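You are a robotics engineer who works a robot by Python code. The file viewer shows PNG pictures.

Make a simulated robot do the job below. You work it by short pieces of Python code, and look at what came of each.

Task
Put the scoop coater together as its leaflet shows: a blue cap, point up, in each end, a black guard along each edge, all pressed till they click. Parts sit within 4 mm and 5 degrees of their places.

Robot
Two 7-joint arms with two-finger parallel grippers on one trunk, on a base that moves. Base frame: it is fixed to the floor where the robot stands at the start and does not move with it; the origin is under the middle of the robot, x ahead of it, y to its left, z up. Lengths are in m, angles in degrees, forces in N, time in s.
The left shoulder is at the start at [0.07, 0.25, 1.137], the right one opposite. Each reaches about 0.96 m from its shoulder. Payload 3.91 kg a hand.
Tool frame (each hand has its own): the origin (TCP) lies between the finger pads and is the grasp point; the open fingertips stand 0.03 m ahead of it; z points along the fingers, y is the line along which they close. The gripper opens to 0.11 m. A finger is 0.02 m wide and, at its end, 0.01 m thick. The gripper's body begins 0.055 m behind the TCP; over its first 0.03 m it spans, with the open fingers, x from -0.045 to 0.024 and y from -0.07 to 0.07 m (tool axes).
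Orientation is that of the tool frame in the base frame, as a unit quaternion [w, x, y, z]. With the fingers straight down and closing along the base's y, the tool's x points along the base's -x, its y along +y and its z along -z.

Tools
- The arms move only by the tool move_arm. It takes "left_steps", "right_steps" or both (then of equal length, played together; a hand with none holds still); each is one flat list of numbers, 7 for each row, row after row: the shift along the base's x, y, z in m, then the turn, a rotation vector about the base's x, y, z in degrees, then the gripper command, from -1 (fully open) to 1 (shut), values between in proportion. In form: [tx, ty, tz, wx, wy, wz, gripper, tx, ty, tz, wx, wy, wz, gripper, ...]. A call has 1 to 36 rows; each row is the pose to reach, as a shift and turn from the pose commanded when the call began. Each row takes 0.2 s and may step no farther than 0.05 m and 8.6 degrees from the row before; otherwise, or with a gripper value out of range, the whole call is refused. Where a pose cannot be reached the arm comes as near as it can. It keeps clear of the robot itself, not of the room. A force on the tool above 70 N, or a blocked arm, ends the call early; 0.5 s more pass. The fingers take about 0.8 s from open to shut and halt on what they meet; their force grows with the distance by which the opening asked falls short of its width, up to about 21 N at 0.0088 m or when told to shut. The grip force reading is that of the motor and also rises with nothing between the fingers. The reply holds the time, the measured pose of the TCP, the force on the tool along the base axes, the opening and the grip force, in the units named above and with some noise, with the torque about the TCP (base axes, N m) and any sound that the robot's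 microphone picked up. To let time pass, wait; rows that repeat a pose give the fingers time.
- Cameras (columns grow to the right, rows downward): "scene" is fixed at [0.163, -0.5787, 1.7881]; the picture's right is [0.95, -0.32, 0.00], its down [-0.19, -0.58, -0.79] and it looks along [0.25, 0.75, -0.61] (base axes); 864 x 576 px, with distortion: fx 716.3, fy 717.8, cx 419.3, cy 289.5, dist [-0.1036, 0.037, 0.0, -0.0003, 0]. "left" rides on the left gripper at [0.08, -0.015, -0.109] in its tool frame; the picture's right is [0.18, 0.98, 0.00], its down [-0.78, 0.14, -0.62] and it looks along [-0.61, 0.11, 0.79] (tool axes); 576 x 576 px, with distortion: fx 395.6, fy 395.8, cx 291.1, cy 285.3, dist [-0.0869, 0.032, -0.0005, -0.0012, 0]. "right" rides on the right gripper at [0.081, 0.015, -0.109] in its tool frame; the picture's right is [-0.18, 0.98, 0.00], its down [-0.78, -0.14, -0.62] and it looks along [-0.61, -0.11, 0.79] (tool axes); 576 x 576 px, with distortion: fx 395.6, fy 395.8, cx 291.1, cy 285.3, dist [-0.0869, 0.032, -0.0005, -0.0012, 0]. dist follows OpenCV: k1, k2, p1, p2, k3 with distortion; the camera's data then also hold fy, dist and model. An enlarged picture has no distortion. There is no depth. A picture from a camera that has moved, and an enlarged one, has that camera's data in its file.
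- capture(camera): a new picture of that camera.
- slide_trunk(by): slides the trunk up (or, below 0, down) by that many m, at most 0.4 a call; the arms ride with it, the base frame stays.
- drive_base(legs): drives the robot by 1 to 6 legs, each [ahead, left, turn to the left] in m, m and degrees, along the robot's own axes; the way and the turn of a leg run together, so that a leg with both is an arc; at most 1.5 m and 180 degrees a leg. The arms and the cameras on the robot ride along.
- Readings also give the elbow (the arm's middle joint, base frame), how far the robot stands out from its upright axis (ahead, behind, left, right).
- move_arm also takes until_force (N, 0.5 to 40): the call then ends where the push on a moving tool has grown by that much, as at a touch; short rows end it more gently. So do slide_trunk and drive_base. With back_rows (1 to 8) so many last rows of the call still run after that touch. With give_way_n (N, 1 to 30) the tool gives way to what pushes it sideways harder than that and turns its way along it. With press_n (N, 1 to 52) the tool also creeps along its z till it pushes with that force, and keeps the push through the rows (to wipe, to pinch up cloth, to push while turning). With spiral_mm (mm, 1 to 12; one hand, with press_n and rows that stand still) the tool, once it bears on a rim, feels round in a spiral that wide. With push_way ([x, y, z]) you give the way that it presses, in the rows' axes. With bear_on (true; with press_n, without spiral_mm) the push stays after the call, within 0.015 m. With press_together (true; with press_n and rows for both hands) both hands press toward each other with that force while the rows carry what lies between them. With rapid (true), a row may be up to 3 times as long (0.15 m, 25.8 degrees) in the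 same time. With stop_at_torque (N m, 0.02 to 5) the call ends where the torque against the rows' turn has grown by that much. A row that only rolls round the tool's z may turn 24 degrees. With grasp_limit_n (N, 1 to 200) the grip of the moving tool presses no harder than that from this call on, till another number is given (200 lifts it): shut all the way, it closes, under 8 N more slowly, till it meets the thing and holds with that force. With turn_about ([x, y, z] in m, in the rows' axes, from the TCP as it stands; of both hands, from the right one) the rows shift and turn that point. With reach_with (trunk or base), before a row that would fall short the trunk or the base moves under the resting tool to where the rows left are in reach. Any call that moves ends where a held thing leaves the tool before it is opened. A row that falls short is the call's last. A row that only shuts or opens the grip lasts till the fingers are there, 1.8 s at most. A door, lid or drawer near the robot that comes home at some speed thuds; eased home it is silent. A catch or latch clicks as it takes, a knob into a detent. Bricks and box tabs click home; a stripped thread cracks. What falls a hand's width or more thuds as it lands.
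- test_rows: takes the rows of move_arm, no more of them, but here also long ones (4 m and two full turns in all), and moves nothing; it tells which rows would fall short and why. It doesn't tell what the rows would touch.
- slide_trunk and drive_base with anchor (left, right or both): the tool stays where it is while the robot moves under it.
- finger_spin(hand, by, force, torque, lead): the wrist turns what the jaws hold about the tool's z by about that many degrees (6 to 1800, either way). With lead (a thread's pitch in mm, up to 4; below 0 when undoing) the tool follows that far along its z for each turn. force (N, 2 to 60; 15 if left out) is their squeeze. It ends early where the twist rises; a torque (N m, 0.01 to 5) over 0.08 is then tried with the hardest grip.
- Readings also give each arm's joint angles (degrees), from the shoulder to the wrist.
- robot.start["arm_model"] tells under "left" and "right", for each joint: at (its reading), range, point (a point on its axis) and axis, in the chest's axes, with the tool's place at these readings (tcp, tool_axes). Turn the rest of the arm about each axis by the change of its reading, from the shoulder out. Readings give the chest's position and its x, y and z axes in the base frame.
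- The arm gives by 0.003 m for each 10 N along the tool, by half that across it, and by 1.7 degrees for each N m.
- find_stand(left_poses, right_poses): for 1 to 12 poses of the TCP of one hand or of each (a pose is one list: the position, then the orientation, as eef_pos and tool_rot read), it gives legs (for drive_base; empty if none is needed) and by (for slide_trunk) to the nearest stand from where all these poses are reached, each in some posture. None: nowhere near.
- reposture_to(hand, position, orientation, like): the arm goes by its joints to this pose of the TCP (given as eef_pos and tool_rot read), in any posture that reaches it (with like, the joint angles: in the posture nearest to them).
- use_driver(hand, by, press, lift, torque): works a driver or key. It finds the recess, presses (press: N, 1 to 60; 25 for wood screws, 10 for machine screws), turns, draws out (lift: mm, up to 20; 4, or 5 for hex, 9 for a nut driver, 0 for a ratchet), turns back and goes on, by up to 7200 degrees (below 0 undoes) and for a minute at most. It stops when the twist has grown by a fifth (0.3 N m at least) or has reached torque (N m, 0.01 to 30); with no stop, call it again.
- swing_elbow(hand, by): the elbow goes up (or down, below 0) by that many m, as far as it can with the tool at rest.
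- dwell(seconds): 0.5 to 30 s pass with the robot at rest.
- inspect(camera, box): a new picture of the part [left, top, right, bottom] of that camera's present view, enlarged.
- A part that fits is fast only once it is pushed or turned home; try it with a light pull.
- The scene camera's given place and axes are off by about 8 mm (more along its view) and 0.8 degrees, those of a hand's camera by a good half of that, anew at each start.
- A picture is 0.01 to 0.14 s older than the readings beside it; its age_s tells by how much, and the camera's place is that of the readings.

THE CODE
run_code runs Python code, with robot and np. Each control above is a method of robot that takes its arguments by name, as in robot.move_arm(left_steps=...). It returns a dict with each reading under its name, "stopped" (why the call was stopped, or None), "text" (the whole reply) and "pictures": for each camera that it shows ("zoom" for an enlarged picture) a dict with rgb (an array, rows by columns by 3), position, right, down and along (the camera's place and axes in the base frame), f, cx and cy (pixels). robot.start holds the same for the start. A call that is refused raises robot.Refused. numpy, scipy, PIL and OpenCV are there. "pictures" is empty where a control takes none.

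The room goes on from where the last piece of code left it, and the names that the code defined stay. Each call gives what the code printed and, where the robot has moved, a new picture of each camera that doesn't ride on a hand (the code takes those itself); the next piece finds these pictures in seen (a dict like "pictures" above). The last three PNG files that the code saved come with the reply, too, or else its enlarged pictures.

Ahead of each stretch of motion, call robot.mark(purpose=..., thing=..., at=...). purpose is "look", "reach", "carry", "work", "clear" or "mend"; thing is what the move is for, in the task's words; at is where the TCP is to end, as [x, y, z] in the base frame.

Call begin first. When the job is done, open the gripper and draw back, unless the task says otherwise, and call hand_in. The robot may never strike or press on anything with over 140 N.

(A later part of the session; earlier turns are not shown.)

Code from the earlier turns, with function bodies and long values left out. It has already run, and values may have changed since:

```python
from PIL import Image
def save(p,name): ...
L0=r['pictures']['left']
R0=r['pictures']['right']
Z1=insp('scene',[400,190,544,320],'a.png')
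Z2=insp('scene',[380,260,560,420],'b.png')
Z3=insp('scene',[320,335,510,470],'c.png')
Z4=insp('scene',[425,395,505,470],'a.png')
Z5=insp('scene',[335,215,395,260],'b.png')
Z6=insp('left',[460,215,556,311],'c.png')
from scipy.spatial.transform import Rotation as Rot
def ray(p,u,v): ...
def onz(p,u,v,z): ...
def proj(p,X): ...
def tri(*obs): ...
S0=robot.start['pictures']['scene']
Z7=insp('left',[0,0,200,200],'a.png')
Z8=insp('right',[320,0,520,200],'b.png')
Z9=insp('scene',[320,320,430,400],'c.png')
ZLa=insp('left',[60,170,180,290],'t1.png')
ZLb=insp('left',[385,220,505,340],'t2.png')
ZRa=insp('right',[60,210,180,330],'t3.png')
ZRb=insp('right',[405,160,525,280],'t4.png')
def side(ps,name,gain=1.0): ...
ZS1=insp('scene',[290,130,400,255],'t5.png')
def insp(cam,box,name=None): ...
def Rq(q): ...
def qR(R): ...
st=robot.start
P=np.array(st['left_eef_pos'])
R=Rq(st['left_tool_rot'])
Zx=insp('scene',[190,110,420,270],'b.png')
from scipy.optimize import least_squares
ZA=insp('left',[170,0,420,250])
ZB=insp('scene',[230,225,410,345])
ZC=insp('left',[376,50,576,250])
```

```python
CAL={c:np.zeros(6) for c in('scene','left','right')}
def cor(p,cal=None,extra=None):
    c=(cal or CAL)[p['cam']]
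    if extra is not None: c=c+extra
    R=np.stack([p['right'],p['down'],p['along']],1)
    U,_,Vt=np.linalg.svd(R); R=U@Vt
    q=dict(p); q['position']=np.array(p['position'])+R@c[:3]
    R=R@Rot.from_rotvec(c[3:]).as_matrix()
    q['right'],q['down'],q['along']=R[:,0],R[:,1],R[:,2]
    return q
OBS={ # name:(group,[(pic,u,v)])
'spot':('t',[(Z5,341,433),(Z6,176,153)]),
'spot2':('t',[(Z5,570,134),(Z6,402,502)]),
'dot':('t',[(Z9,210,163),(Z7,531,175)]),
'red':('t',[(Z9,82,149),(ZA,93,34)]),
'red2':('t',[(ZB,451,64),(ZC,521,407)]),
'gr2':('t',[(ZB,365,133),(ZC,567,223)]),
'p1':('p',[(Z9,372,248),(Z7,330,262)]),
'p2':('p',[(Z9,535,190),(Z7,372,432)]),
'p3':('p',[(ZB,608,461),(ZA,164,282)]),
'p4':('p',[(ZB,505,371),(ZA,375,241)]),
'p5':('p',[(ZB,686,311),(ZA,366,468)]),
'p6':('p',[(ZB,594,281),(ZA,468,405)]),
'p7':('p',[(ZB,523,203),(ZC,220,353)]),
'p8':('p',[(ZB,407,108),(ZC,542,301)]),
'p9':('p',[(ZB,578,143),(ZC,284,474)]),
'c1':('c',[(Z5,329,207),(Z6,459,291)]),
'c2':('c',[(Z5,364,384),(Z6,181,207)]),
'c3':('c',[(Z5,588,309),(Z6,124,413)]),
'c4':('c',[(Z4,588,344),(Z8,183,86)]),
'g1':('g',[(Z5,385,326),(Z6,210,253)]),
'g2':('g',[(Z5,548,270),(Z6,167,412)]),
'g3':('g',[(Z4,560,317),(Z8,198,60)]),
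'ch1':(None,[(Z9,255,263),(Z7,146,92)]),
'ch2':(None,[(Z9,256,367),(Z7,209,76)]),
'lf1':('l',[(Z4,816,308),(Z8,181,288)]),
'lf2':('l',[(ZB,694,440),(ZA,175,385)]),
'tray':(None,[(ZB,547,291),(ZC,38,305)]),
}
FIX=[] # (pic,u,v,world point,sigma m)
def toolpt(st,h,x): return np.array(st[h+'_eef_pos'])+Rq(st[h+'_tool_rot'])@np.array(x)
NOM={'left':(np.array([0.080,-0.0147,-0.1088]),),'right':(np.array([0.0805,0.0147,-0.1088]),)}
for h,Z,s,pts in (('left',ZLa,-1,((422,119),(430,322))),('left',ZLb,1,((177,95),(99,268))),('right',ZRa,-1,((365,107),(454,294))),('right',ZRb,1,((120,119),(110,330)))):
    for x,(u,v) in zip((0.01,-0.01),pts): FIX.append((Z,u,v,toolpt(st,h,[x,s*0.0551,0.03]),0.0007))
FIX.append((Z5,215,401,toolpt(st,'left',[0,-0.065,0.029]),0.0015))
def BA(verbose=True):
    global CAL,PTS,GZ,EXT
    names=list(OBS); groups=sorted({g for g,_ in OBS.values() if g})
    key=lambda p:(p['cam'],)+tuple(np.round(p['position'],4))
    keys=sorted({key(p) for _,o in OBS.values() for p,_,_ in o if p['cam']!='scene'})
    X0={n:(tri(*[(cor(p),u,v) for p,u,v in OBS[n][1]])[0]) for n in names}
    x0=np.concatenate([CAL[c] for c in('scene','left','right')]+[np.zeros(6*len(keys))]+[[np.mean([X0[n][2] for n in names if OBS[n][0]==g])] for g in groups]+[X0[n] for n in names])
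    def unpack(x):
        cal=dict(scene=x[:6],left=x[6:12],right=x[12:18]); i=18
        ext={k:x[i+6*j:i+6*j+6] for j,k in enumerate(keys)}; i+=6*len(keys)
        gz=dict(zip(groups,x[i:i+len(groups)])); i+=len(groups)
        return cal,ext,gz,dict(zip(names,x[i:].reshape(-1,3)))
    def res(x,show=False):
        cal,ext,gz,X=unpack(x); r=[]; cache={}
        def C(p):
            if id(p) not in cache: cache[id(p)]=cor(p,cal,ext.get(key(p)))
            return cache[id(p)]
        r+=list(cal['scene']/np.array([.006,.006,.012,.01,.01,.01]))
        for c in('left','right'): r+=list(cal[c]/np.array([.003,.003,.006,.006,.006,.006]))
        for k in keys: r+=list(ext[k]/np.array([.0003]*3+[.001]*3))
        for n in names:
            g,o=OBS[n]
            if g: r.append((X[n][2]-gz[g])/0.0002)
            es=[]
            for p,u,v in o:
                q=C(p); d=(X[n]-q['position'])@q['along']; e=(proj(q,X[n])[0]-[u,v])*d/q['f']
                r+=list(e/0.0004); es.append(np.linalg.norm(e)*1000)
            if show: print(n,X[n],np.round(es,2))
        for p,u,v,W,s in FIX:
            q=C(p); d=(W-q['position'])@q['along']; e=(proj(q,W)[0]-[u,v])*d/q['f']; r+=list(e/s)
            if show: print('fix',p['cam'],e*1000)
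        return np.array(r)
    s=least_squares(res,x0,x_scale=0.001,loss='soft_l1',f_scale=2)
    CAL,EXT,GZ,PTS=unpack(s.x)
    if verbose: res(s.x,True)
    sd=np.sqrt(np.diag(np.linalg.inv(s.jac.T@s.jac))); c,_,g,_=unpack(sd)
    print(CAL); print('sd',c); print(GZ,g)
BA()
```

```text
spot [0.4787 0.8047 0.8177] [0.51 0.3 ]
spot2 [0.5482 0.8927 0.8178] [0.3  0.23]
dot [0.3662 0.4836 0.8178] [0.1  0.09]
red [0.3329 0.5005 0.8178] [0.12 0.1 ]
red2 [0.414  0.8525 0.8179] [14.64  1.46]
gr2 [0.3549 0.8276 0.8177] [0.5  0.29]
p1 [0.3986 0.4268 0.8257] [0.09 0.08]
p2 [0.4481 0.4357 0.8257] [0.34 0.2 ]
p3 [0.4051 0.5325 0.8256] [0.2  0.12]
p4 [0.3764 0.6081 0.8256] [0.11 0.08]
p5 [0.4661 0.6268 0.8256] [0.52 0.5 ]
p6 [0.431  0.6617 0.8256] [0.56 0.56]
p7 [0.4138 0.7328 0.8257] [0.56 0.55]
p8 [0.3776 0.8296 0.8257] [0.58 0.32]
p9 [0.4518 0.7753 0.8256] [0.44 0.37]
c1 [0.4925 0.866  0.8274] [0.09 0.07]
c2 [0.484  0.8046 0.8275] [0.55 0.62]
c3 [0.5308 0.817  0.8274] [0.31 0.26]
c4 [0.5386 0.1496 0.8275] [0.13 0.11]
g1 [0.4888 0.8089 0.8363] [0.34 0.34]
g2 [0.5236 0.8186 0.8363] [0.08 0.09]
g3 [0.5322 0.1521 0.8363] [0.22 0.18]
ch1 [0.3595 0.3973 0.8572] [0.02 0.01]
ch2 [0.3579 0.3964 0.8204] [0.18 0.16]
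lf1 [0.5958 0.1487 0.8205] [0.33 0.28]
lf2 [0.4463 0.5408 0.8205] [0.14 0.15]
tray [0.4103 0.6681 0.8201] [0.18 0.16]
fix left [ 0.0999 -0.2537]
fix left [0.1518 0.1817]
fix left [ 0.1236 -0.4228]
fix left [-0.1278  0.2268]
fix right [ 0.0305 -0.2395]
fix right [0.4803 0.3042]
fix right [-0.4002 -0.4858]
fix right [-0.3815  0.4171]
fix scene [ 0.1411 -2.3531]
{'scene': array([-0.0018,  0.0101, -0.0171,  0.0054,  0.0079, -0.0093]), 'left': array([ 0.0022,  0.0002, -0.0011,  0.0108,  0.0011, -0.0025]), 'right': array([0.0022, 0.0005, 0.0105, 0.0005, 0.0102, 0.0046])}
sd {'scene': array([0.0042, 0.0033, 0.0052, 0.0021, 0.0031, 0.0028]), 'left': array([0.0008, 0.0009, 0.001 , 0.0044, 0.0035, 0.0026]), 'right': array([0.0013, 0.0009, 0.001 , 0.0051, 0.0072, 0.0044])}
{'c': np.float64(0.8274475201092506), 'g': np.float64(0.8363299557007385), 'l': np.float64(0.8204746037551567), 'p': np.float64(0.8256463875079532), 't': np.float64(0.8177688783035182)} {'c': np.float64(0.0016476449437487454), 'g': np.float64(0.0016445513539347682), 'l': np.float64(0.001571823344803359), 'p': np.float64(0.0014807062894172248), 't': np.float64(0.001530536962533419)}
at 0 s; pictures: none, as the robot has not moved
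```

```python
del OBS['red2']; BA(False)
zt=GZ['t']
def Z_(p,u,v,h=0): return onz(cor(p),u,v,zt+h)
print('chan bottom',Z_(Z3,388,493),Z_(Z3,467,445),Z_(Z3,84,198))
for h in (0.038,0.04): 
    c=[Z_(Z3,u,v,h) for u,v in ((386,430),(465,379),(82,131),(158,92))]; print(h,c,np.linalg.norm(c[0]-c[2]),np.linalg.norm(c[0]-c[1]))
for g in (((252,113),(270,104),(573,344),(589,332)),((361,67),(379,58),(651,310),(667,300))):
    c=[Z_(Z3,u,v,.013) for u,v in g]; print('g',c,np.linalg.norm(c[0]-c[2]),np.linalg.norm(c[0]-c[1]))
c=[Z_(Z4,u,v,.010) for u,v in ((404,256),(589,344),(502,461),(368,461),(313,371))]; print('cap near',c,np.linalg.norm(c[0]-c[1]))
c=[Z_(Z6,u,v,.010) for u,v in ((181,207),(124,413),(459,291),(409,186))]; print('cap far',c,np.linalg.norm(c[0]-c[1]))
print('table',[Z_(S0,u,v) for u,v in ((431,507),(228,303),(566,412),(355,208))])
print('stand',[Z_(Zx,u,v) for u,v in ((252,396),(455,322),(520,333),(140,476))],Z_(Zx,369,302,.02),Z_(Zx,213,358,.02))
print('puzzle',Z_(Zx,470,410,.008),Z_(Zx,526,398,.008),Z_(Zx,538,535,.008),Z_(Zx,597,520,.008))
# leaflet plane
A,B=PTS['lf1'],PTS['lf2']; e=(B-A)/np.linalg.norm(B-A)
o,d=ray(cor(S0),431,186); t=((B-o)@e)/(d@e); T=o+t*d; print('leaf top',T,T-B,np.degrees(np.arctan2(np.linalg.norm((T-B)[:2]),(T-B)[2])))
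LN=np.cross(e,T-B); LN/=np.linalg.norm(LN); LN*=np.sign(LN[2]); LA=A; print(LN)
AM=robot.start['arm_model']
def fk(h,q,chest=None,full=False):
    m=AM[h]; R=np.eye(3); t=np.zeros(3); pts=[]
    for i in range(7):
        p=np.array(m['point'][i]); a=np.array(m['axis'][i]); a=a/np.linalg.norm(a)
        pts.append(R@p+t)
        Ri=Rot.from_rotvec(a*np.radians(q[i]-m['at'][i])).as_matrix()
        t=R@(p-Ri@p)+t; R=R@Ri
    c=np.array(st['chest position']) if chest is None else chest
    P=R@np.array(m['tcp'])+t+c; RR=R@np.array(m['tool_axes']).T
    return (P,RR,np.array(pts)+c) if full else (P,RR)
print(fk('left',st['left_joint angles'],full=True))
```

```text
{'scene': array([-0.0006,  0.0095, -0.0179,  0.0049,  0.0072, -0.0084]), 'left': array([ 0.0025,  0.0001, -0.0012,  0.01  , -0.0004, -0.0027]), 'right': array([0.0024, 0.0004, 0.0105, 0.0001, 0.0086, 0.0036])}
sd {'scene': array([0.0041, 0.0033, 0.0051, 0.0021, 0.003 , 0.0027]), 'left': array([0.0008, 0.0008, 0.001 , 0.0043, 0.0035, 0.0025]), 'right': array([0.0012, 0.0009, 0.001 , 0.0051, 0.0068, 0.0043])}
{'c': np.float64(0.8281093581841689), 'g': np.float64(0.8369107874453627), 'l': np.float64(0.8207881417347375), 'p': np.float64(0.8260046768594747), 't': np.float64(0.8178864090617181)} {'c': np.float64(0.001600603456874661), 'g': np.float64(0.0015980549337983611), 'l': np.float64(0.0015293243335256093), 'p': np.float64(0.0014309861554061012), 't': np.float64(0.001489925803317644)}
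chan bottom [0.3992 0.1772 0.8179] [0.438  0.1913 0.8179] [0.3194 0.381  0.8179]
0.038 [array([0.3986, 0.1778, 0.8559]), array([0.4373, 0.1936, 0.8559]), array([0.3216, 0.3842, 0.8559]), array([0.36  , 0.3986, 0.8559])] 0.22024089030955746 0.04188539316788864
0.04 [array([0.398 , 0.1761, 0.8579]), array([0.4367, 0.1919, 0.8579]), array([0.3213, 0.3821, 0.8579]), array([0.3596, 0.3965, 0.8579])] 0.2197701141137511 0.041795860992334274
g [array([0.4032, 0.3982, 0.8309]), array([0.4127, 0.4015, 0.8309]), array([0.4947, 0.2193, 0.8309]), array([0.5036, 0.2236, 0.8309])] 0.20099919536874983 0.01009048077405999
g [array([0.4603, 0.4129, 0.8309]), array([0.4702, 0.4163, 0.8309]), array([0.5334, 0.2273, 0.8309]), array([0.5421, 0.2306, 0.8309])] 0.199492630750288 0.010488695060867366
cap near [array([0.5079, 0.1868, 0.8279]), array([0.5388, 0.149 , 0.8279]), array([0.507 , 0.1237, 0.8279]), array([0.4784, 0.1329, 0.8279]), array([0.4757, 0.161 , 0.8279])] 0.04881112461008022
cap far [array([0.4849, 0.8042, 0.8279]), array([0.5312, 0.8165, 0.8279]), array([0.4926, 0.8652, 0.8279]), array([0.4731, 0.8431, 0.8279])] 0.047908081902851445
table [array([0.4046, 0.0537, 0.8179]), array([0.1546, 0.6866, 0.8179]), array([0.7096, 0.1719, 0.8179]), array([0.5191, 0.9907, 0.8179])]
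stand [array([0.2559, 1.0149, 0.8179]), array([0.4162, 1.0751, 0.8179]), array([0.4594, 1.0445, 0.8179]), array([0.1681, 0.9336, 0.8179])] [0.3556 1.0889 0.8379] [0.2344 1.0421 0.8379]
puzzle [0.3995 0.9367 0.8259] [0.4409 0.9405 0.8259] [0.4105 0.7708 0.8259] [0.452  0.776  0.8259]
leaf top [0.5866 0.594  1.0839] [0.1402 0.0534 0.2631] 29.699378716091747
[-0.8118 -0.309   0.4954]
(array([0.39  , 0.57  , 1.0699]), array([[-1.    ,  0.0005,  0.0052],
       [ 0.0005,  1.    ,  0.0028],
       [-0.0052,  0.0028, -1.    ]]), array([[0.0705, 0.175 , 1.1375],
       [0.0705, 0.2506, 1.1377],
       [0.0636, 0.3695, 1.1232],
       [0.0655, 0.649 , 1.0978],
       [0.1727, 0.6367, 1.1502],
       [0.389 , 0.5696, 1.2599],
       [0.3893, 0.5697, 1.2049]]))
at 0 s; pictures: none, as the robot has not moved
```

```python
ez=np.array([0,0,1.])
def unit(v): v=np.array(v,float); return v/np.linalg.norm(v)
def frame(x,z): z=unit(z); x=unit(x-z*(x@z)); return np.stack([x,np.cross(z,x),z],1)
def rod(a,t):
    K=np.array([[0,-a[2],a[1]],[a[2],0,-a[0]],[-a[1],a[0],0]]); return np.eye(3)+np.sin(t)*K+(1-np.cos(t))*K@K
_M={h:(np.array(AM[h]['point']),np.array([unit(a) for a in AM[h]['axis']]),np.array(AM[h]['at']),np.array(AM[h]['range'])) for h in AM}
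def fk(h,q,chest,full=False):
    Pp,Ax,at,_=_M[h]; R=np.eye(3); t=np.zeros(3); pts=[]
    for i in range(7):
        pts.append(R@Pp[i]+t); Ri=rod(Ax[i],np.radians(q[i]-at[i])); t=R@(Pp[i]-Ri@Pp[i])+t; R=R@Ri
    P=R@np.array(AM[h]['tcp'])+t+chest; RR=R@np.array(AM[h]['tool_axes']).T
    return (P,RR,np.array(pts)+chest) if full else (P,RR)
def ik(h,P,R,q0,chest):
    rg=_M[h][3]; q0=np.clip(q0,rg[:,0]+.5,rg[:,1]-.5)
    def f(q):
        p,r=fk(h,q,chest); return np.concatenate([(p-P)*1000,Rot.from_matrix(r@R.T).as_rotvec()*200,(q-q0)*0.02,((q-rg.mean(1))/(np.ptp(rg,axis=1)/2))**7*0.5])
    s=least_squares(f,q0,bounds=(rg[:,0],rg[:,1]),max_nfev=40); return s.x,np.linalg.norm(s.fun[:6])
def cap_pose(o,a,p,th,ta=None,tp=0.036):
    t=np.radians(th)
    if ta is None: ta=0.0015+0.03*np.cos(t)+0.01*np.sin(t)
    return o+a*ta+p*tp, frame(np.sin(t)*a-np.cos(t)*p,-np.cos(t)*a-np.sin(t)*p)
def lean_pose(tip,d,lean):
    t=np.radians(lean); z=np.sin(t)*d-np.cos(t)*ez; return tip-0.03*z, frame(np.cos(t)*d+np.sin(t)*ez,z)
N=np.array([0.4175,0.184,zt]); F=np.array([0.3405,0.3893,zt]); u=unit(F-N)
oF=np.array([0.508,0.8103,zt]); pF=unit([-0.26,0.966,0]); oN=np.array([0.5233,0.168,zt]); pN=unit([-0.78,-0.625,0])
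G1=np.array([0.4535,0.3106,zt+.003]); g1=unit([-0.0912,0.1784,0]); G2=np.array([0.5015,0.3218,zt+.003]); g2=unit([-0.0725,0.1857,0])
def up(pr,h): return pr[0]+ez*h,pr[1]
seq={'left':[('pick',cap_pose(oF,ez,pF,58)),('up',up(cap_pose(oF,ez,pF,58),.08)),('ins',cap_pose(F+.012*u,-u,ez,58)),('hold',lean_pose(F+ez*.012-u*.005,-u,50)),('up',up(lean_pose(G1,-g1,0),.08)),('g1',lean_pose(G1,-g1,0)),('put',lean_pose((N+F)/2+ez*.035,-u,0)),('g2',lean_pose(G2,-g2,0))],
'right':[('hold',lean_pose(N+ez*.012+u*.03,u,50)),('pick',cap_pose(oN,ez,pN,58)),('ins',cap_pose(N-.012*u,u,ez,58))]}
from scipy.spatial.transform import Slerp
def interp(a,b,t): return a[0]+(b[0]-a[0])*t, Rot.from_rotvec(Rot.from_matrix(b[1]@a[1].T).as_rotvec()*t).as_matrix()@a[1]
for base in ([0,0.2,0],[-0.03,0.27,0],[-0.03,0.27,0.08]):
    chest=np.array(st['chest position'])+base; print(base)
    for h in seq:
        q=np.array(st[h+'_joint angles']); cur=fk(h,q,chest)
        for n,pr in seq[h]:
            em=0
            for t in np.linspace(0,1,7)[1:]:
                q,e=ik(h,*interp(cur,pr,t),q,chest); em=max(em,e)
            cur=pr; pts=fk(h,q,chest,True)[2]
            print(' ',h,n,np.round(q),round(e,1),round(em,1),'elbow',np.round(pts[3],2),'wrist',np.round(pts[5],2))
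```

```text
[0, 0.2, 0]
  left pick [-66.  99.  31.  67. 164. -74.  62.] 30.4 30.4 elbow [0.14 0.84 1.15] wrist [0.44 0.98 0.97]
  left up [-66.  99.  39.  62. 164. -85.  67.] 1.0 25.1 elbow [0.15 0.84 1.16] wrist [0.46 1.   1.03]
  left ins [-66. 147.  44. 125. 110. -71. 172.] 97.7 97.7 elbow [0.39 0.66 1.27] wrist [0.44 0.37 1.04]
  left hold [-54. 127.   1. 143. 115.  19. 131.] 0.0 78.8 elbow [0.28 0.77 1.27] wrist [0.28 0.54 0.97]
  left up [-57. 147.  47. 119. 119. -52. 172.] 56.8 56.8 elbow [0.37 0.66 1.32] wrist [0.49 0.36 1.12]
  left g1 [-66. 147.  45. 117. 112. -46. 172.] 65.9 65.9 elbow [0.39 0.66 1.27] wrist [0.49 0.38 1.05]
  left put [-63. 147.  48. 126. 113. -47. 172.] 77.7 77.7 elbow [0.38 0.66 1.28] wrist [0.44 0.35 1.07]
  left g2 [-66. 147.  46. 114. 106. -48. 172.] 47.6 71.2 elbow [0.39 0.66 1.27] wrist [0.51 0.38 1.05]
  right hold [ 53.  40. -73. 116. -83.  58. -48.] 0.0 0.0 elbow [ 0.33 -0.29  0.95] wrist [0.47 0.05 0.97]
  right pick [  19.   34.  -47.  129. -163.   59.   26.] 0.0 0.0 elbow [ 0.2  -0.26  0.82] wrist [0.37 0.04 0.94]
  right ins [  82.    5. -102.  110. -104.  113.   -4.] 0.0 0.0 elbow [ 0.47 -0.06  1.08] wrist [0.38 0.29 1.02]
[-0.03, 0.27, 0]
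  left pick [-66. 102.  32.  75. 164. -66.  67.] 28.3 28.3 elbow [0.13 0.91 1.16] wrist [0.44 0.98 0.97]
  left up [-64. 101.  39.  72. 164. -76.  72.] 0.0 22.8 elbow [0.12 0.91 1.16] wrist [0.46 1.   1.02]
  left ins [-66. 147.  49. 124. 111. -68. 172.] 125.5 125.5 elbow [0.36 0.73 1.27] wrist [0.42 0.42 1.07]
  left hold [-66. 136.  20. 141. 144.  23. 112.] 0.0 98.6 elbow [0.31 0.8  1.24] wrist [0.28 0.54 0.97]
  left up [-66. 147.  59. 113. 116. -55. 172.] 83.4 83.4 elbow [0.36 0.72 1.27] wrist [0.48 0.41 1.13]
  left g1 [-66. 147.  48. 116. 113. -41. 172.] 102.6 102.6 elbow [0.36 0.73 1.27] wrist [0.47 0.43 1.06]
  left put [-66. 147.  53. 123. 113. -45. 172.] 105.6 105.6 elbow [0.36 0.72 1.27] wrist [0.42 0.41 1.09]
  left g2 [-66. 147.  49. 113. 107. -43. 172.] 94.8 101.4 elbow [0.36 0.73 1.27] wrist [0.49 0.44 1.07]
  right hold [ 53.  48. -71. 113. -74.  61. -60.] 0.0 0.0 elbow [ 0.27 -0.26  0.97] wrist [0.47 0.05 0.97]
  right pick [  22.   46.  -45.  127. -153.   49.   25.] 0.0 0.0 elbow [ 0.16 -0.26  0.87] wrist [0.37 0.04 0.94]
  right ins [  81.   16. -101.  115. -109.  113.  -11.] 0.0 0.0 elbow [ 0.42 -0.07  1.07] wrist [0.38 0.29 1.02]
[-0.03, 0.27, 0.08]
  left pick [-66. 103.  25.  80. 164. -54.  63.] 65.3 65.3 elbow [0.14 0.91 1.24] wrist [0.42 0.96 1.01]
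  left up [-66. 102.  32.  75. 164. -66.  67.] 28.3 58.6 elbow [0.13 0.91 1.24] wrist [0.44 0.98 1.05]
  left ins [-66. 147.  39. 124. 107. -54. 172.] 152.0 152.0 elbow [0.36 0.73 1.34] wrist [0.41 0.46 1.1 ]
  left hold [-66. 147.  11. 135. 122.  27. 137.] 45.9 123.5 elbow [0.36 0.74 1.34] wrist [0.3  0.56 1.02]
  left up [-66. 147.  48. 116. 113. -41. 172.] 102.6 102.6 elbow [0.36 0.73 1.35] wrist [0.47 0.43 1.14]
  left g1 [-66. 147.  39. 118. 110. -30. 172.] 136.9 136.9 elbow [0.36 0.73 1.34] wrist [0.45 0.47 1.1 ]
  left put [-66. 147.  43. 125. 109. -33. 172.] 132.9 135.4 elbow [0.36 0.73 1.35] wrist [0.41 0.44 1.12]
  left g2 [-66. 147.  40. 115. 104. -32. 172.] 133.4 133.4 elbow [0.36 0.73 1.34] wrist [0.47 0.47 1.11]
  right hold [ 46.  45. -72. 107. -77.  58. -68.] 0.0 0.0 elbow [ 0.26 -0.25  1.02] wrist [0.47 0.05 0.97]
  right pick [   9.   38.  -38.  119. -154.   42.   12.] 0.0 0.0 elbow [ 0.11 -0.22  0.9 ] wrist [0.37 0.04 0.94]
  right ins [  67.   17.  -98.  110. -124.  115.  -16.] 0.0 0.0 elbow [ 0.4  -0.08  1.06] wrist [0.38 0.29 1.02]
at 0 s; pictures: none, as the robot has not moved
```

```python
rng=np.random.default_rng(0)
def allsol(h,pr,chest,n=25):
    rg=_M[h][3]; out=[]
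    for _ in range(n):
        q,e=ik(h,*pr,rng.uniform(rg[:,0],rg[:,1]),chest)
        if e<1: out.append((q,fk(h,q,chest,True)[2][3]))
    out.sort(key=lambda s:s[1][2]); return out
chest=np.array(st['chest position'])+[0,0.22,0]
for n,pr in seq['left']:
    if n in('pick','ins','hold'):
        print(n)
        for q,e in allsol('left',pr,chest): print('  ',np.round(q),np.round(e,2))
print(robot.find_stand(left_poses=[list(pr[0])+qR(pr[1]) for n,pr in seq['left']],right_poses=[list(pr[0])+qR(pr[1]) for n,pr in seq['right']])['text'])
```

```text
pick
   [ 18.  47.  25.  61. -90. 115. -92.] [0.17 0.77 0.89]
   [  18.   47.   24.   61.   90. -115.   88.] [0.17 0.77 0.89]
   [ 18.  47.  24.  61. -89. 114. -92.] [0.17 0.77 0.89]
   [ 17.  48.  22.  61. -87. 113. -92.] [0.17 0.78 0.9 ]
   [ 14.  55.  12.  61. -75. 106. -94.] [0.15 0.8  0.92]
   [  14.   68.  -11.   61.  -53.   93. -100.] [0.13 0.84 0.99]
   [  32.   78.  -48.   61.  -34.   85. -108.] [0.13 0.86 1.06]
   [  35.   78.  -53.   61.  -32.   84. -109.] [0.14 0.86 1.07]
   [  90.   29.  125.   61.   90.  115. -161.] [0.41 0.68 1.13]
   [  90.   78. -125.   61.  -12.   80. -120.] [0.17 0.86 1.13]
   [  96.   77. -134.   61.   -9.   80. -122.] [0.17 0.86 1.14]
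   [ 101.   39.  143.   61.   67.  101. -158.] [0.37 0.73 1.18]
   [ -66.  115.    3.   61.   18.   81. -137.] [0.24 0.83 1.19]
   [ 104.   41.  147.   61.   62.   98. -157.] [0.36 0.74 1.19]
   [ -66.  116.    1.   61.   20.   81. -138.] [0.24 0.83 1.19]
   [ -66.  118.   -1.   61. -157.  -82.   41.] [0.25 0.82 1.2 ]
ins
   [ 74.  29. -96. 126. -93. 115.  32.] [0.41 0.65 1.04]
   [  91.   26. -113.  126.  -86.   99.   32.] [0.44 0.63 1.14]
   [  91.   26. -113.  126.  -86.   98.   32.] [0.44 0.63 1.14]
   [ 103.   20. -125.  126.  -80.   85.   30.] [0.45 0.59 1.21]
hold
   [ -12.   -5.   19.  144.   56. -115.  124.] [0.01 0.44 0.74]
   [ -13.    0.   16.  144.   59. -110.  127.] [-0.    0.48  0.74]
   [ -15.    5.   14.  144.   61. -105.  130.] [-0.01  0.51  0.75]
   [-18.  24.   6. 144.  66. -87. 139.] [-0.02  0.64  0.79]
   [-18.  26.   5. 144.  67. -85. 140.] [-0.02  0.65  0.79]
   [ -13.   65.  -17.  144. -111.   45.  -22.] [0.05 0.83 0.97]
   [-11.  67. -19. 144.  68. -43. 159.] [0.06 0.84 0.98]
   [ 31.  80. -68. 144.  61. -27. 172.] [0.12 0.86 1.07]
   [  40.   81.  -77.  144. -120.   25.   -6.] [0.13 0.86 1.08]
   [  42.   81.  -79.  144. -120.   25.   -6.] [0.13 0.86 1.08]
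   [  44.   81.  -82.  144. -121.   25.   -5.] [0.13 0.86 1.08]
   [  65.   81. -105.  144. -125.   22.   -0.] [0.15 0.86 1.1 ]
   [  66.   80. -105.  144. -125.   21.    0.] [0.15 0.86 1.1 ]
   [ 104.   74. -147.  144. -147.   14.   26.] [0.19 0.85 1.15]
   [ -65.  114.   18.  144.   -7.  -12. -111.] [0.23 0.83 1.19]
legs: [[0.075, 0.3, 0.0]]
by: 0.1
at 0 s; pictures: scene
```

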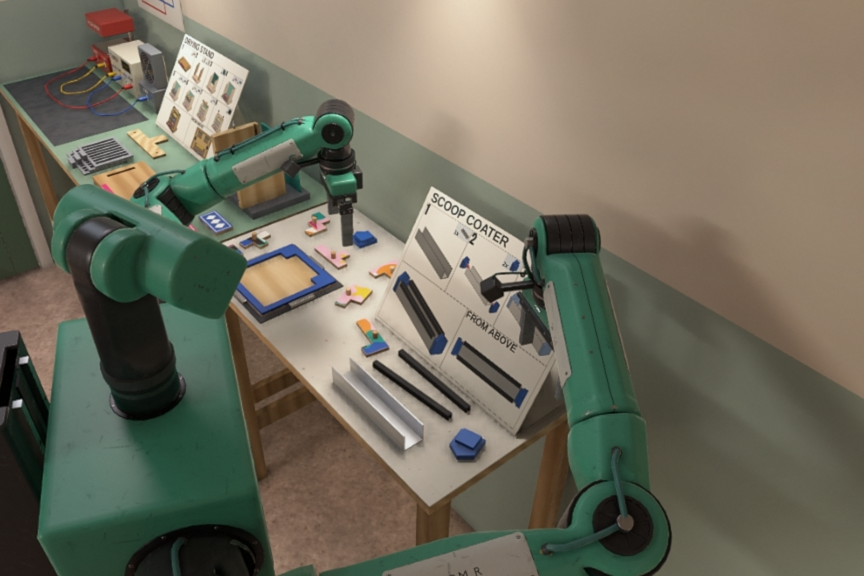

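```python
W1=onz(cor(R0),142,234,0); W2=onz(cor(R0),358,102,0); wn=np.cross(unit(W2-W1),ez); print('wall',W1,W2,wn,wn@W1)
E=[Z_(L0,u_,v) for u_,v in((256,340),(425,322),(575,298))]; print(E,[e@wn for e in E],'cap',oF@wn,'leaf top',T@wn)
def rows_for(cur,wps,g=-1):
    out=[]; prev=np.zeros(3)
    for P,R in wps:
        rv=Rot.from_matrix(R@cur[1].T).as_rotvec(); n=np.linalg.norm(rv)
        if n>1e-6:
            alt=rv-2*np.pi*rv/n
            if np.linalg.norm(alt-prev)<np.linalg.norm(rv-prev): rv=alt
        prev=rv; out+=list(P-cur[0])+list(np.degrees(rv))+[g]
    return [float(x) for x in out]
def emu(pr,b):
    Rz=rod(ez,np.radians(-b[3])); return Rz@(pr[0]-np.array(b[:3])),Rz@pr[1]
cur0={h:(np.array(st[h+'_eef_pos']),Rq(st[h+'_tool_rot'])) for h in('left','right')}
def flip(pr): return pr[0],pr[1]@np.diag([-1,-1,1.])
def dense(cur,wps,k=3):
    o=[]
    for w in wps:
        o+=[interp(cur,w,t) for t in np.linspace(0,1,k+1)[1:]]; cur=w
    return o
for name,fl,th in (('camup',lambda x:x,58),('camdown',flip,51)):
    pk=fl(cap_pose(oF,ez,pF,th)); ins=fl(cap_pose(F+.012*u,-u,ez,th))
    for b in ([0,0.2,0,0],[-0.04,0.3,0,0]):
        w=[emu(x,b) for x in (up(pk,.08),pk,up(pk,.08),up(ins,.05),ins,fl(lean_pose(F+ez*.012-u*.005,-u,45)))]
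        r=robot.test_rows(left_steps=rows_for(cur0['left'],dense(cur0['left'],w)))
        print(name,b,r['text'])
```

```text
wall [ 1.1029 -0.5561  0.    ] [0.8022 0.2273 0.    ] [ 0.9336  0.3584 -0.    ] 0.8303610329384923
[array([0.6723, 0.5803, 0.8179]), array([0.6042, 0.7809, 0.8179]), array([0.5349, 0.9497, 0.8179])] [np.float64(0.8355841376840369), np.float64(0.843942143280761), np.float64(0.8396929014733607)] cap 0.7646593786167253 leaf top 0.7604767265369051
camup [0, 0.2, 0, 0] left hand would fall short: row 4, 5, 6, 7, 8, 12, 13, 14, 15, 16, 17, 18 (row 4: joint 1, 5 at its end (1 is at the shoulder); short by 0.019 m and 0.0 degrees; the last pose is in reach with the trunk moved by 0.05 m; with reach_with the robot looks for a place from which the rows are in reach)
camup [-0.04, 0.3, 0, 0] left hand would fall short: row 4, 5, 6, 7, 8, 11, 12, 13, 14, 15, 16, 17, 18 (row 4: joint 1, 5 at its end (1 is at the shoulder); short by 0.01 m and 0.0 degrees; another posture of the arm reaches the last pose; with reach_with the robot looks for a place from which the rows are in reach)
camdown [0, 0.2, 0, 0] left hand would fall short: row 12, 13, 14, 15, 16, 17, 18 (row 12: joint 1, 2 at its end (1 is at the shoulder); short by 0.055 m and 10.0 degrees; the last pose is in reach with the trunk moved by 0.05 m; with reach_with the robot looks for a place from which the rows are in reach)
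camdown [-0.04, 0.3, 0, 0] left hand would fall short: row 6, 12, 13, 14, 15, 16, 17, 18 (row 6: joint 1, 5 at its end (1 is at the shoulder); short by 0.014 m and 0.0 degrees; another posture of the arm reaches the last pose; with reach_with the robot looks for a place from which the rows are in reach)
at 0 s; pictures: scene
```

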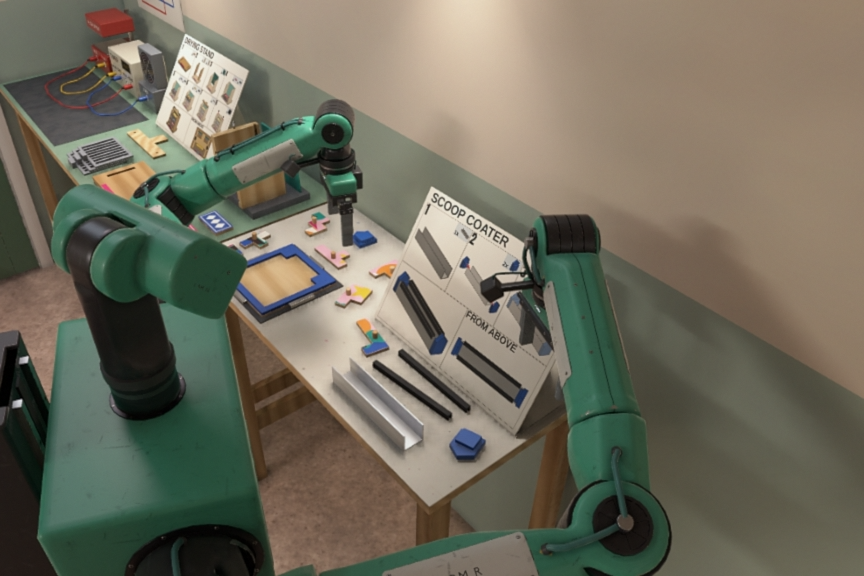

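```python
Za=insp('right',[412,103,472,163]); Zb=insp('left',[55,72,105,122]); side([Za,Zb],'a.png',1.8)
Zc=insp('scene',[392,412,440,456]); side([Zc],'b.png',1.2)
Zd=insp('scene',[436,398,478,426]); side([Zd],'c.png',2.2)
```

```text
at 0 s; pictures: a.png, b.png, c.png
```

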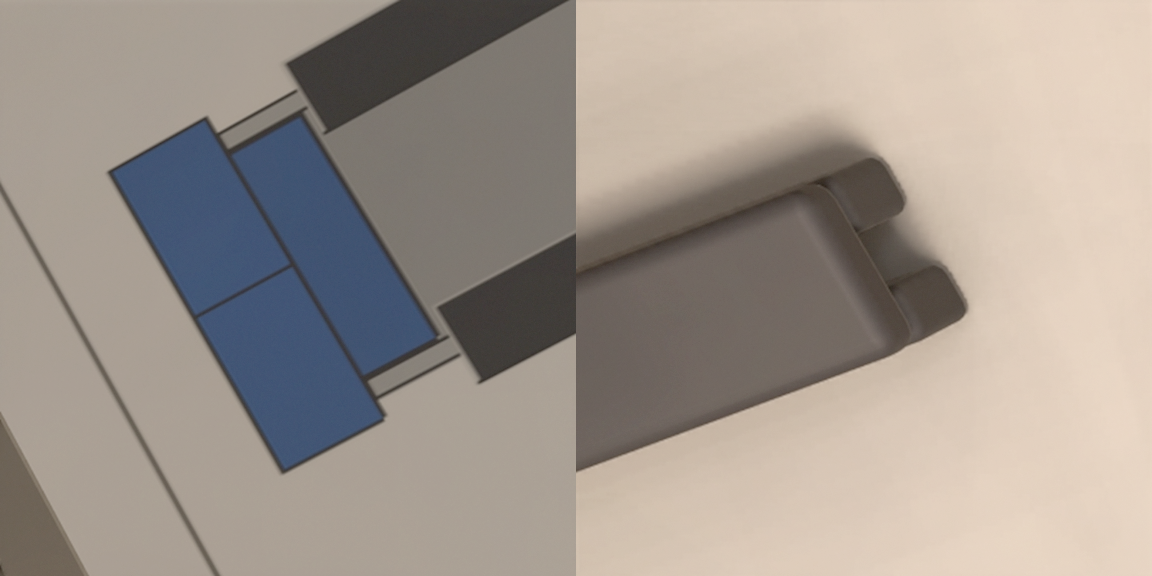

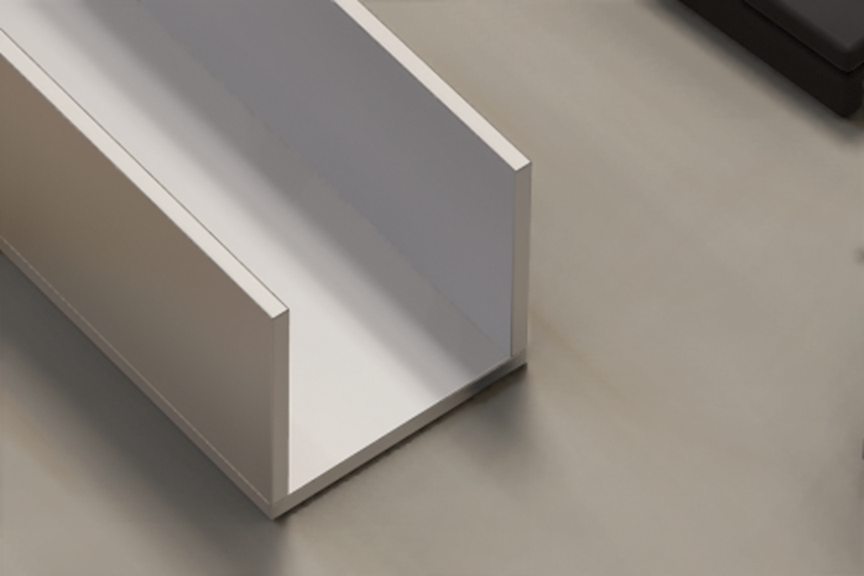

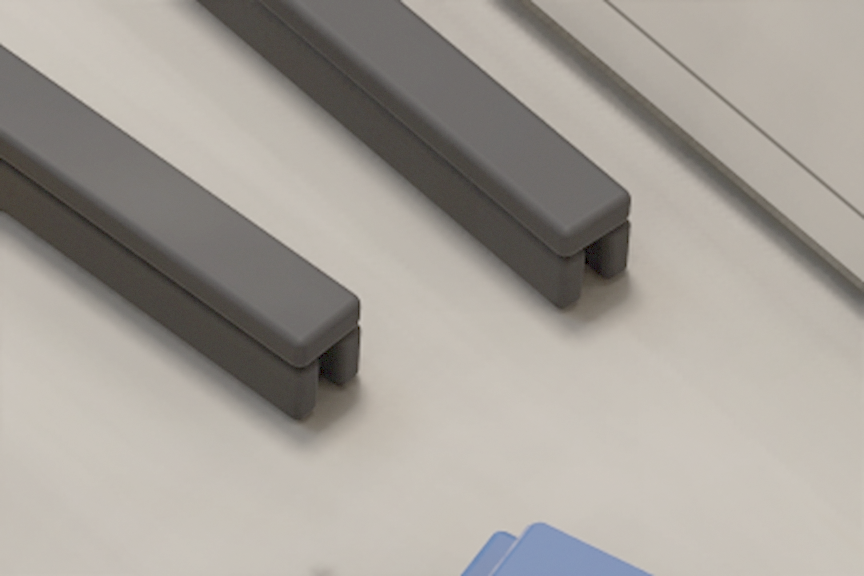

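```python
def onplane(p,u_,v,P0,n):
    o,d=ray(p,u_,v); return o+d*((P0-o)@n)/(d@n)
e=unit(PTS['lf2']-PTS['lf1']); f_=np.cross(LN,e)
pts=dict(c0=(110,172),c1=(207,118),c2=(284,472),c3=(385,418),wo1=(218,135),wi1=(229,150),pl1=(231,155),pl2=(361,375),wi2=(364,380),wo2=(375,399),plf1=(304,116),plf2=(438,335),g1o=(287,64),g1i=(326,133),g2i=(439,307),g2o=(481,382))
X0=onplane(cor(Za),*pts['c0'],LA,LN)
for k,v in pts.items():
    X=onplane(cor(Za),*v,LA,LN)-X0; print(k,round(X@e*1000,2),round(X@f_*1000,2))
w_=np.cross(u,ez)
N0=Z_(Zc,274,519)
for v in ((274,519),(273,318),(289,308),(515,171),(531,162),(526,364),(511,356),(289,493)):
    X=onplane(cor(Zc),*v,N0,u)-N0; print(v,round(X@w_*1000,2),round(X[2]*1000,2))
N0=Z_(Zd,564,312)
for v in ((564,312),(564,228),(631,193),(628,273),(585,250),(608,238),(581,300),(611,281)):
    X=onplane(cor(Zd),*v,N0,g2)-N0; print(v,round(X@np.cross(g2,ez)*1000,2),round(X[2]*1000,2))
```

```text
c0 0.0 0.0
c1 9.17 -0.07
c2 -0.26 -38.11
c3 8.73 -38.06
wo1 9.21 -2.38
wi1 9.33 -4.48
pl1 9.26 -5.08
pl2 8.89 -32.92
wi2 8.89 -33.53
wo2 8.84 -35.82
plf1 15.94 -5.26
plf2 15.64 -33.02
g1o 17.02 0.8
g1i 16.7 -8.12
g2i 16.87 -30.48
g2o 16.5 -39.39
(274, 519) -0.0 0.0
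(273, 318) -0.06 40.07
(289, 308) 2.59 40.12
(515, 171) 40.73 40.02
(531, 162) 43.48 39.88
(526, 364) 43.38 -0.38
(511, 356) 40.69 3.19
(289, 493) 2.54 3.38
(564, 312) 0.0 -0.0
(564, 228) -1.1 15.87
(631, 193) 10.36 14.45
(628, 273) 10.95 -0.39
(585, 250) 2.92 9.22
(608, 238) 6.87 8.71
(581, 300) 2.88 0.21
(611, 281) 8.0 0.17
at 0 s; pictures: none, as the robot has not moved
```

```python
LCH=0.220; C0=(N+F)/2
def yawv(d): return np.array([np.cos(np.radians(d)),np.sin(np.radians(d)),0])
def press_pose(o,p,camup,h=0.0,c=0.012,th=0.035):
    L=LCH/2+(-c if camup else c)
    return o+p*th+ez*(0.012+L+h), frame(ez if camup else -ez,-p)
def roll(pr,d): return pr[0],pr[1]@rod(ez,np.radians(d))
chest=np.array(st['chest position'])
def simulate(h,wps,q=None,show=True,k=5):
    q=np.array(st[h+'_joint angles']) if q is None else q; cur=fk(h,q,chest)
    for pr in wps:
        em=0
        for t in np.linspace(0,1,k+1)[1:]:
            q,e=ik(h,*interp(cur,pr,t),q,chest); em=max(em,e)
        cur=pr; pts=fk(h,q,chest,True)[2]
        if show: print('    ',np.round(q),round(e,1),round(em,1),'elbow',np.round(pts[3],2),'wrist',np.round(pts[5],2))
for s in (1,-1):
  for first_up in (True,False):
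    for rd in (1,-1):
        pick=(C0+ez*0.035-s*u*0.012,frame(s*u,-ez))
        pS=yawv(235); oS=np.array([0.395,0.26,zt])-pS*0.025
        a=press_pose(oN,pN,first_up,0.06); b=press_pose(oS,pS,not first_up,0.06)
        mid=interp(roll(a,90*rd),roll(b,-90*rd),.5)
        w=[up(pick,.06),pick,up(pick,.12),a,press_pose(oN,pN,first_up),a,mid,b,press_pose(oS,pS,not first_up),b,up(pick,.12),pick]
        try:
            r=robot.test_rows(right_steps=rows_for(cur0['right'],dense(cur0['right'],w))); print(s,first_up,rd,r['text'])
        except robot.Refused as ex: print(s,first_up,rd,ex)
print(r.keys())
```

```text
1 True 1 right hand would fall short: row 12, 13, 14, 15, 16, 17, 18, 19, 20, 21, 22, 23, 24, 25, 26, 27, 28, 29, 30, 31, 32, 33 (row 12: joint 5 at its end (1 is at the shoulder); short by 0.049 m and 33.0 degrees; another posture of the arm reaches the last pose; with reach_with the robot looks for a place from which the rows are in reach)
1 True -1 right hand would fall short: row 12, 13, 14, 15, 16, 17, 18, 19, 20, 21, 22, 23, 24, 25, 26, 27, 28, 29, 30, 31 (row 12: joint 5 at its end (1 is at the shoulder); short by 0.049 m and 33.0 degrees; another posture of the arm reaches the last pose; with reach_with the robot looks for a place from which the rows are in reach)
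1 False 1 right hand would fall short: row 12, 13, 14, 15, 16, 17, 18, 19, 20, 21, 22, 23, 24, 25, 26, 27, 28, 29, 30, 31 (row 12: joint 5 at its end (1 is at the shoulder); short by 0.02 m and 16.0 degrees; another posture of the arm reaches the last pose; with reach_with the robot looks for a place from which the rows are in reach)
1 False -1 right hand would fall short: row 12, 13, 14, 15, 16, 17, 18, 19, 20, 21, 22, 23, 24, 25, 26, 27, 28, 29, 30, 31 (row 12: joint 5 at its end (1 is at the shoulder); short by 0.02 m and 16.0 degrees; another posture of the arm reaches the last pose; with reach_with the robot looks for a place from which the rows are in reach)
-1 True 1 right hand would fall short: row 3, 4, 5, 6, 7, 8, 9, 10, 11, 12, 13, 14, 15, 16, 17, 18, 19, 20, 21, 22, 23, 24, 25, 26, 27, 28, 29, 30, 31, 33, 34, 35, 36 (row 3: joint 7 at its end (1 is at the shoulder); short by 0.06 m and 19.0 degrees; no clear posture reaches the last pose from here; it does with the base 0.071 m ahead and 0.071 to the left; it does with the tool turned by [5.0, -14.0, 0.0] degrees about the base axes; with reach_with the robot looks for a place from which the rows are in reach)
-1 True -1 right hand would fall short: row 3, 4, 5, 6, 7, 8, 9, 10, 11, 12, 13, 14, 15, 16, 17, 18, 19, 20, 21, 22, 23, 24, 25, 26, 27, 28, 29, 30, 31, 33, 34, 35, 36 (row 3: joint 7 at its end (1 is at the shoulder); short by 0.06 m and 19.0 degrees; no clear posture reaches the last pose from here; it does with the base 0.071 m ahead and 0.071 to the left; it does with the tool turned by [5.0, -14.0, 0.0] degrees about the base axes; with reach_with the robot looks for a place from which the rows are in reach)
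-1 False 1 right hand would fall short: row 3, 4, 5, 6, 7, 8, 9, 10, 12, 13, 14, 15, 16, 17, 18, 19, 20, 21, 22, 23, 24, 25, 26, 27, 28, 29, 30, 31, 32, 33, 34, 35, 36 (row 3: joint 7 at its end (1 is at the shoulder); short by 0.06 m and 19.0 degrees; no clear posture reaches the last pose from here; it does with the base 0.071 m ahead and 0.071 to the left; it does with the tool turned by [5.0, -14.0, 0.0] degrees about the base axes; with reach_with the robot looks for a place from which the rows are in reach)
-1 False -1 right hand would fall short: row 3, 4, 5, 6, 7, 8, 9, 10, 12, 13, 14, 15, 16, 17, 18, 19, 20, 21, 22, 23, 24, 25, 26, 27, 28, 29, 30, 31, 32, 33, 34, 35, 36 (row 3: joint 7 at its end (1 is at the shoulder); short by 0.06 m and 19.0 degrees; no clear posture reaches the last pose from here; it does with the base 0.071 m ahead and 0.071 to the left; it does with the tool turned by [5.0, -14.0, 0.0] degrees about the base axes; with reach_with the robot looks for a place from which the rows are in reach)
dict_keys(['stopped', 'text', 'right hand would fall short', 'pictures'])
at 0 s; pictures: scene
```

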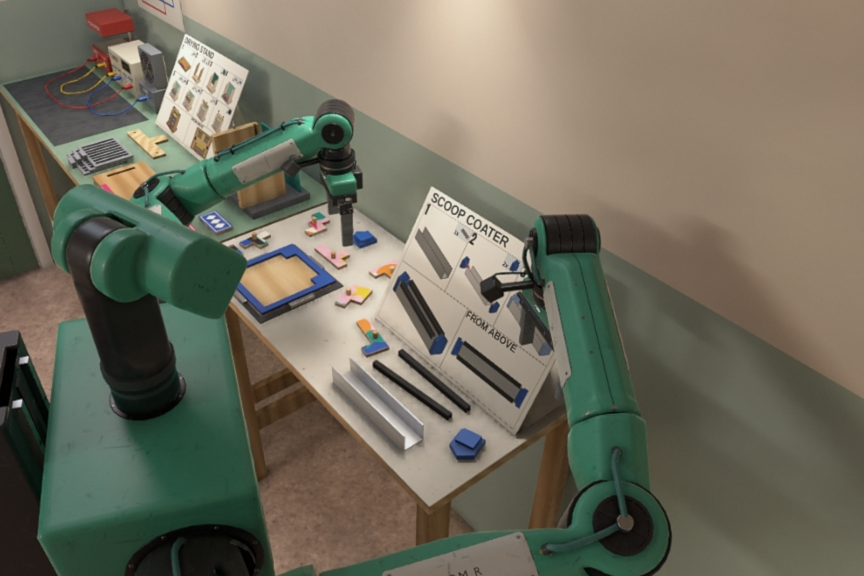

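```python
pick=(C0+ez*0.035-u*0.012,frame(u,-ez))
pS=yawv(290); oS=np.array([0.395,0.26,zt])-pS*0.025
for n,pr in (('pick',pick),('near up',press_pose(oN,pN,True)),('S down',press_pose(oS,pS,False))):
    print(n)
    for q,e in allsol('right',pr,chest,30): print('  ',np.round(q),np.round(e,2))
```

```text
pick
   [  53.  -23.  -73.   79.   48. -111.  158.] [ 0.36 -0.08  0.92]
   [  53.  -23.  -73.   79.   48. -111.  158.] [ 0.36 -0.08  0.92]
   [  65.  -21.  -83.   79. -116.  100.  -14.] [ 0.41 -0.09  0.99]
   [  73.  -20.  -90.   79. -107.   93.  -11.] [ 0.42 -0.09  1.03]
   [  75.  -20.  -92.   79. -105.   91.  -11.] [ 0.43 -0.09  1.04]
   [  76.  -20.  -92.   79. -104.   90.  -11.] [ 0.43 -0.09  1.05]
   [ 81. -21. -97.  79.  82. -85. 170.] [ 0.43 -0.09  1.08]
   [  89.  -22. -104.   79.  -88.   76.   -9.] [ 0.43 -0.08  1.13]
   [  91.  -22. -105.   79.  -86.   75.   -9.] [ 0.43 -0.08  1.14]
   [  92.  -23. -106.   79.   95.  -74.  171.] [ 0.43 -0.08  1.14]
   [  93.  -23. -107.   79.  -84.   73.  -10.] [ 0.43 -0.08  1.15]
   [  93.  -23. -107.   79.  -83.   72.  -10.] [ 0.43 -0.08  1.15]
near up
   [  11.    0.  -50.  116.  -18.  -36. -156.] [ 0.16 -0.24  0.75]
   [ -1. -12. -39. 116.  -2. -33. 172.] [ 0.08 -0.16  0.75]
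   [ 22.   8. -61. 116. 153.  42.  46.] [ 0.23 -0.29  0.77]
   [ -9. -23. -32. 116.  13. -34. 145.] [ 0.03 -0.08  0.77]
   [ -9. -23. -32. 116.  13. -34. 145.] [ 0.03 -0.08  0.77]
   [ -9. -23. -32. 116.  13. -34. 145.] [ 0.03 -0.08  0.77]
   [ -9. -23. -32. 116.  13. -34. 145.] [ 0.03 -0.08  0.77]
   [ 28.  11. -66. 116. 150.  45.  54.] [ 0.26 -0.31  0.79]
   [  32.   13.  -70.  116.  -31.  -47. -120.] [ 0.29 -0.32  0.81]
   [  44.   15.  -82.  116.  -33.  -54. -106.] [ 0.34 -0.34  0.86]
   [ 50.  16. -88. 116. 147.  58.  81.] [ 0.37 -0.34  0.89]
   [ 58.  16. -95. 116. -33. -62. -92.] [ 0.4  -0.34  0.93]
   [  92.    3. -127.  116.  -22.  -81.  -56.] [ 0.47 -0.25  1.14]
   [ 114.  -21. -147.  116.   -6.  -89.  -22.] [ 0.42 -0.1   1.27]
S down
   [ 19. -15. -37.  97.  80. -73. -58.] [ 0.21 -0.14  0.78]
   [  18.  -16.  -36.   97. -101.   75.  122.] [ 0.21 -0.13  0.78]
   [ 23.  -9. -43.  97.  86. -66. -57.] [ 0.24 -0.17  0.78]
   [ 36.   1. -58.  97. 101. -49. -58.] [ 0.31 -0.24  0.82]
   [ 52.   8. -76.  97. 126. -31. -70.] [ 0.39 -0.29  0.9 ]
   [ 68.  10. -94.  97. -10.  21.  77.] [ 0.44 -0.3   0.99]
   [ 71.   9. -97.  97.  -1.  21.  70.] [ 0.45 -0.29  1.  ]
   [ 73.   9. -99.  97.   7.  21.  63.] [ 0.45 -0.29  1.02]
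   [  75.    9. -102.   97. -164.  -22. -124.] [ 0.46 -0.29  1.03]
   [  75.    9. -102.   97. -164.  -22. -124.] [ 0.46 -0.29  1.03]
   [  75.    9. -102.   97. -164.  -22. -124.] [ 0.46 -0.29  1.03]
   [  76.    9. -102.   97. -163.  -22. -124.] [ 0.46 -0.29  1.03]
   [  84.    6. -112.   97.   42.   26.   36.] [ 0.47 -0.27  1.09]
   [  86.    5. -114.   97. -132.  -28. -148.] [ 0.47 -0.27  1.1 ]
   [  87.    5. -115.   97. -130.  -29. -150.] [ 0.47 -0.26  1.11]
   [  92.    2. -121.   97. -118.  -34. -157.] [ 0.47 -0.24  1.14]
   [  93.    1. -123.   97.   63.   36.   22.] [ 0.47 -0.24  1.15]
   [  97.   -1. -127.   97.   70.   40.   19.] [ 0.47 -0.22  1.18]
at 0 s; pictures: none, as the robot has not moved
```

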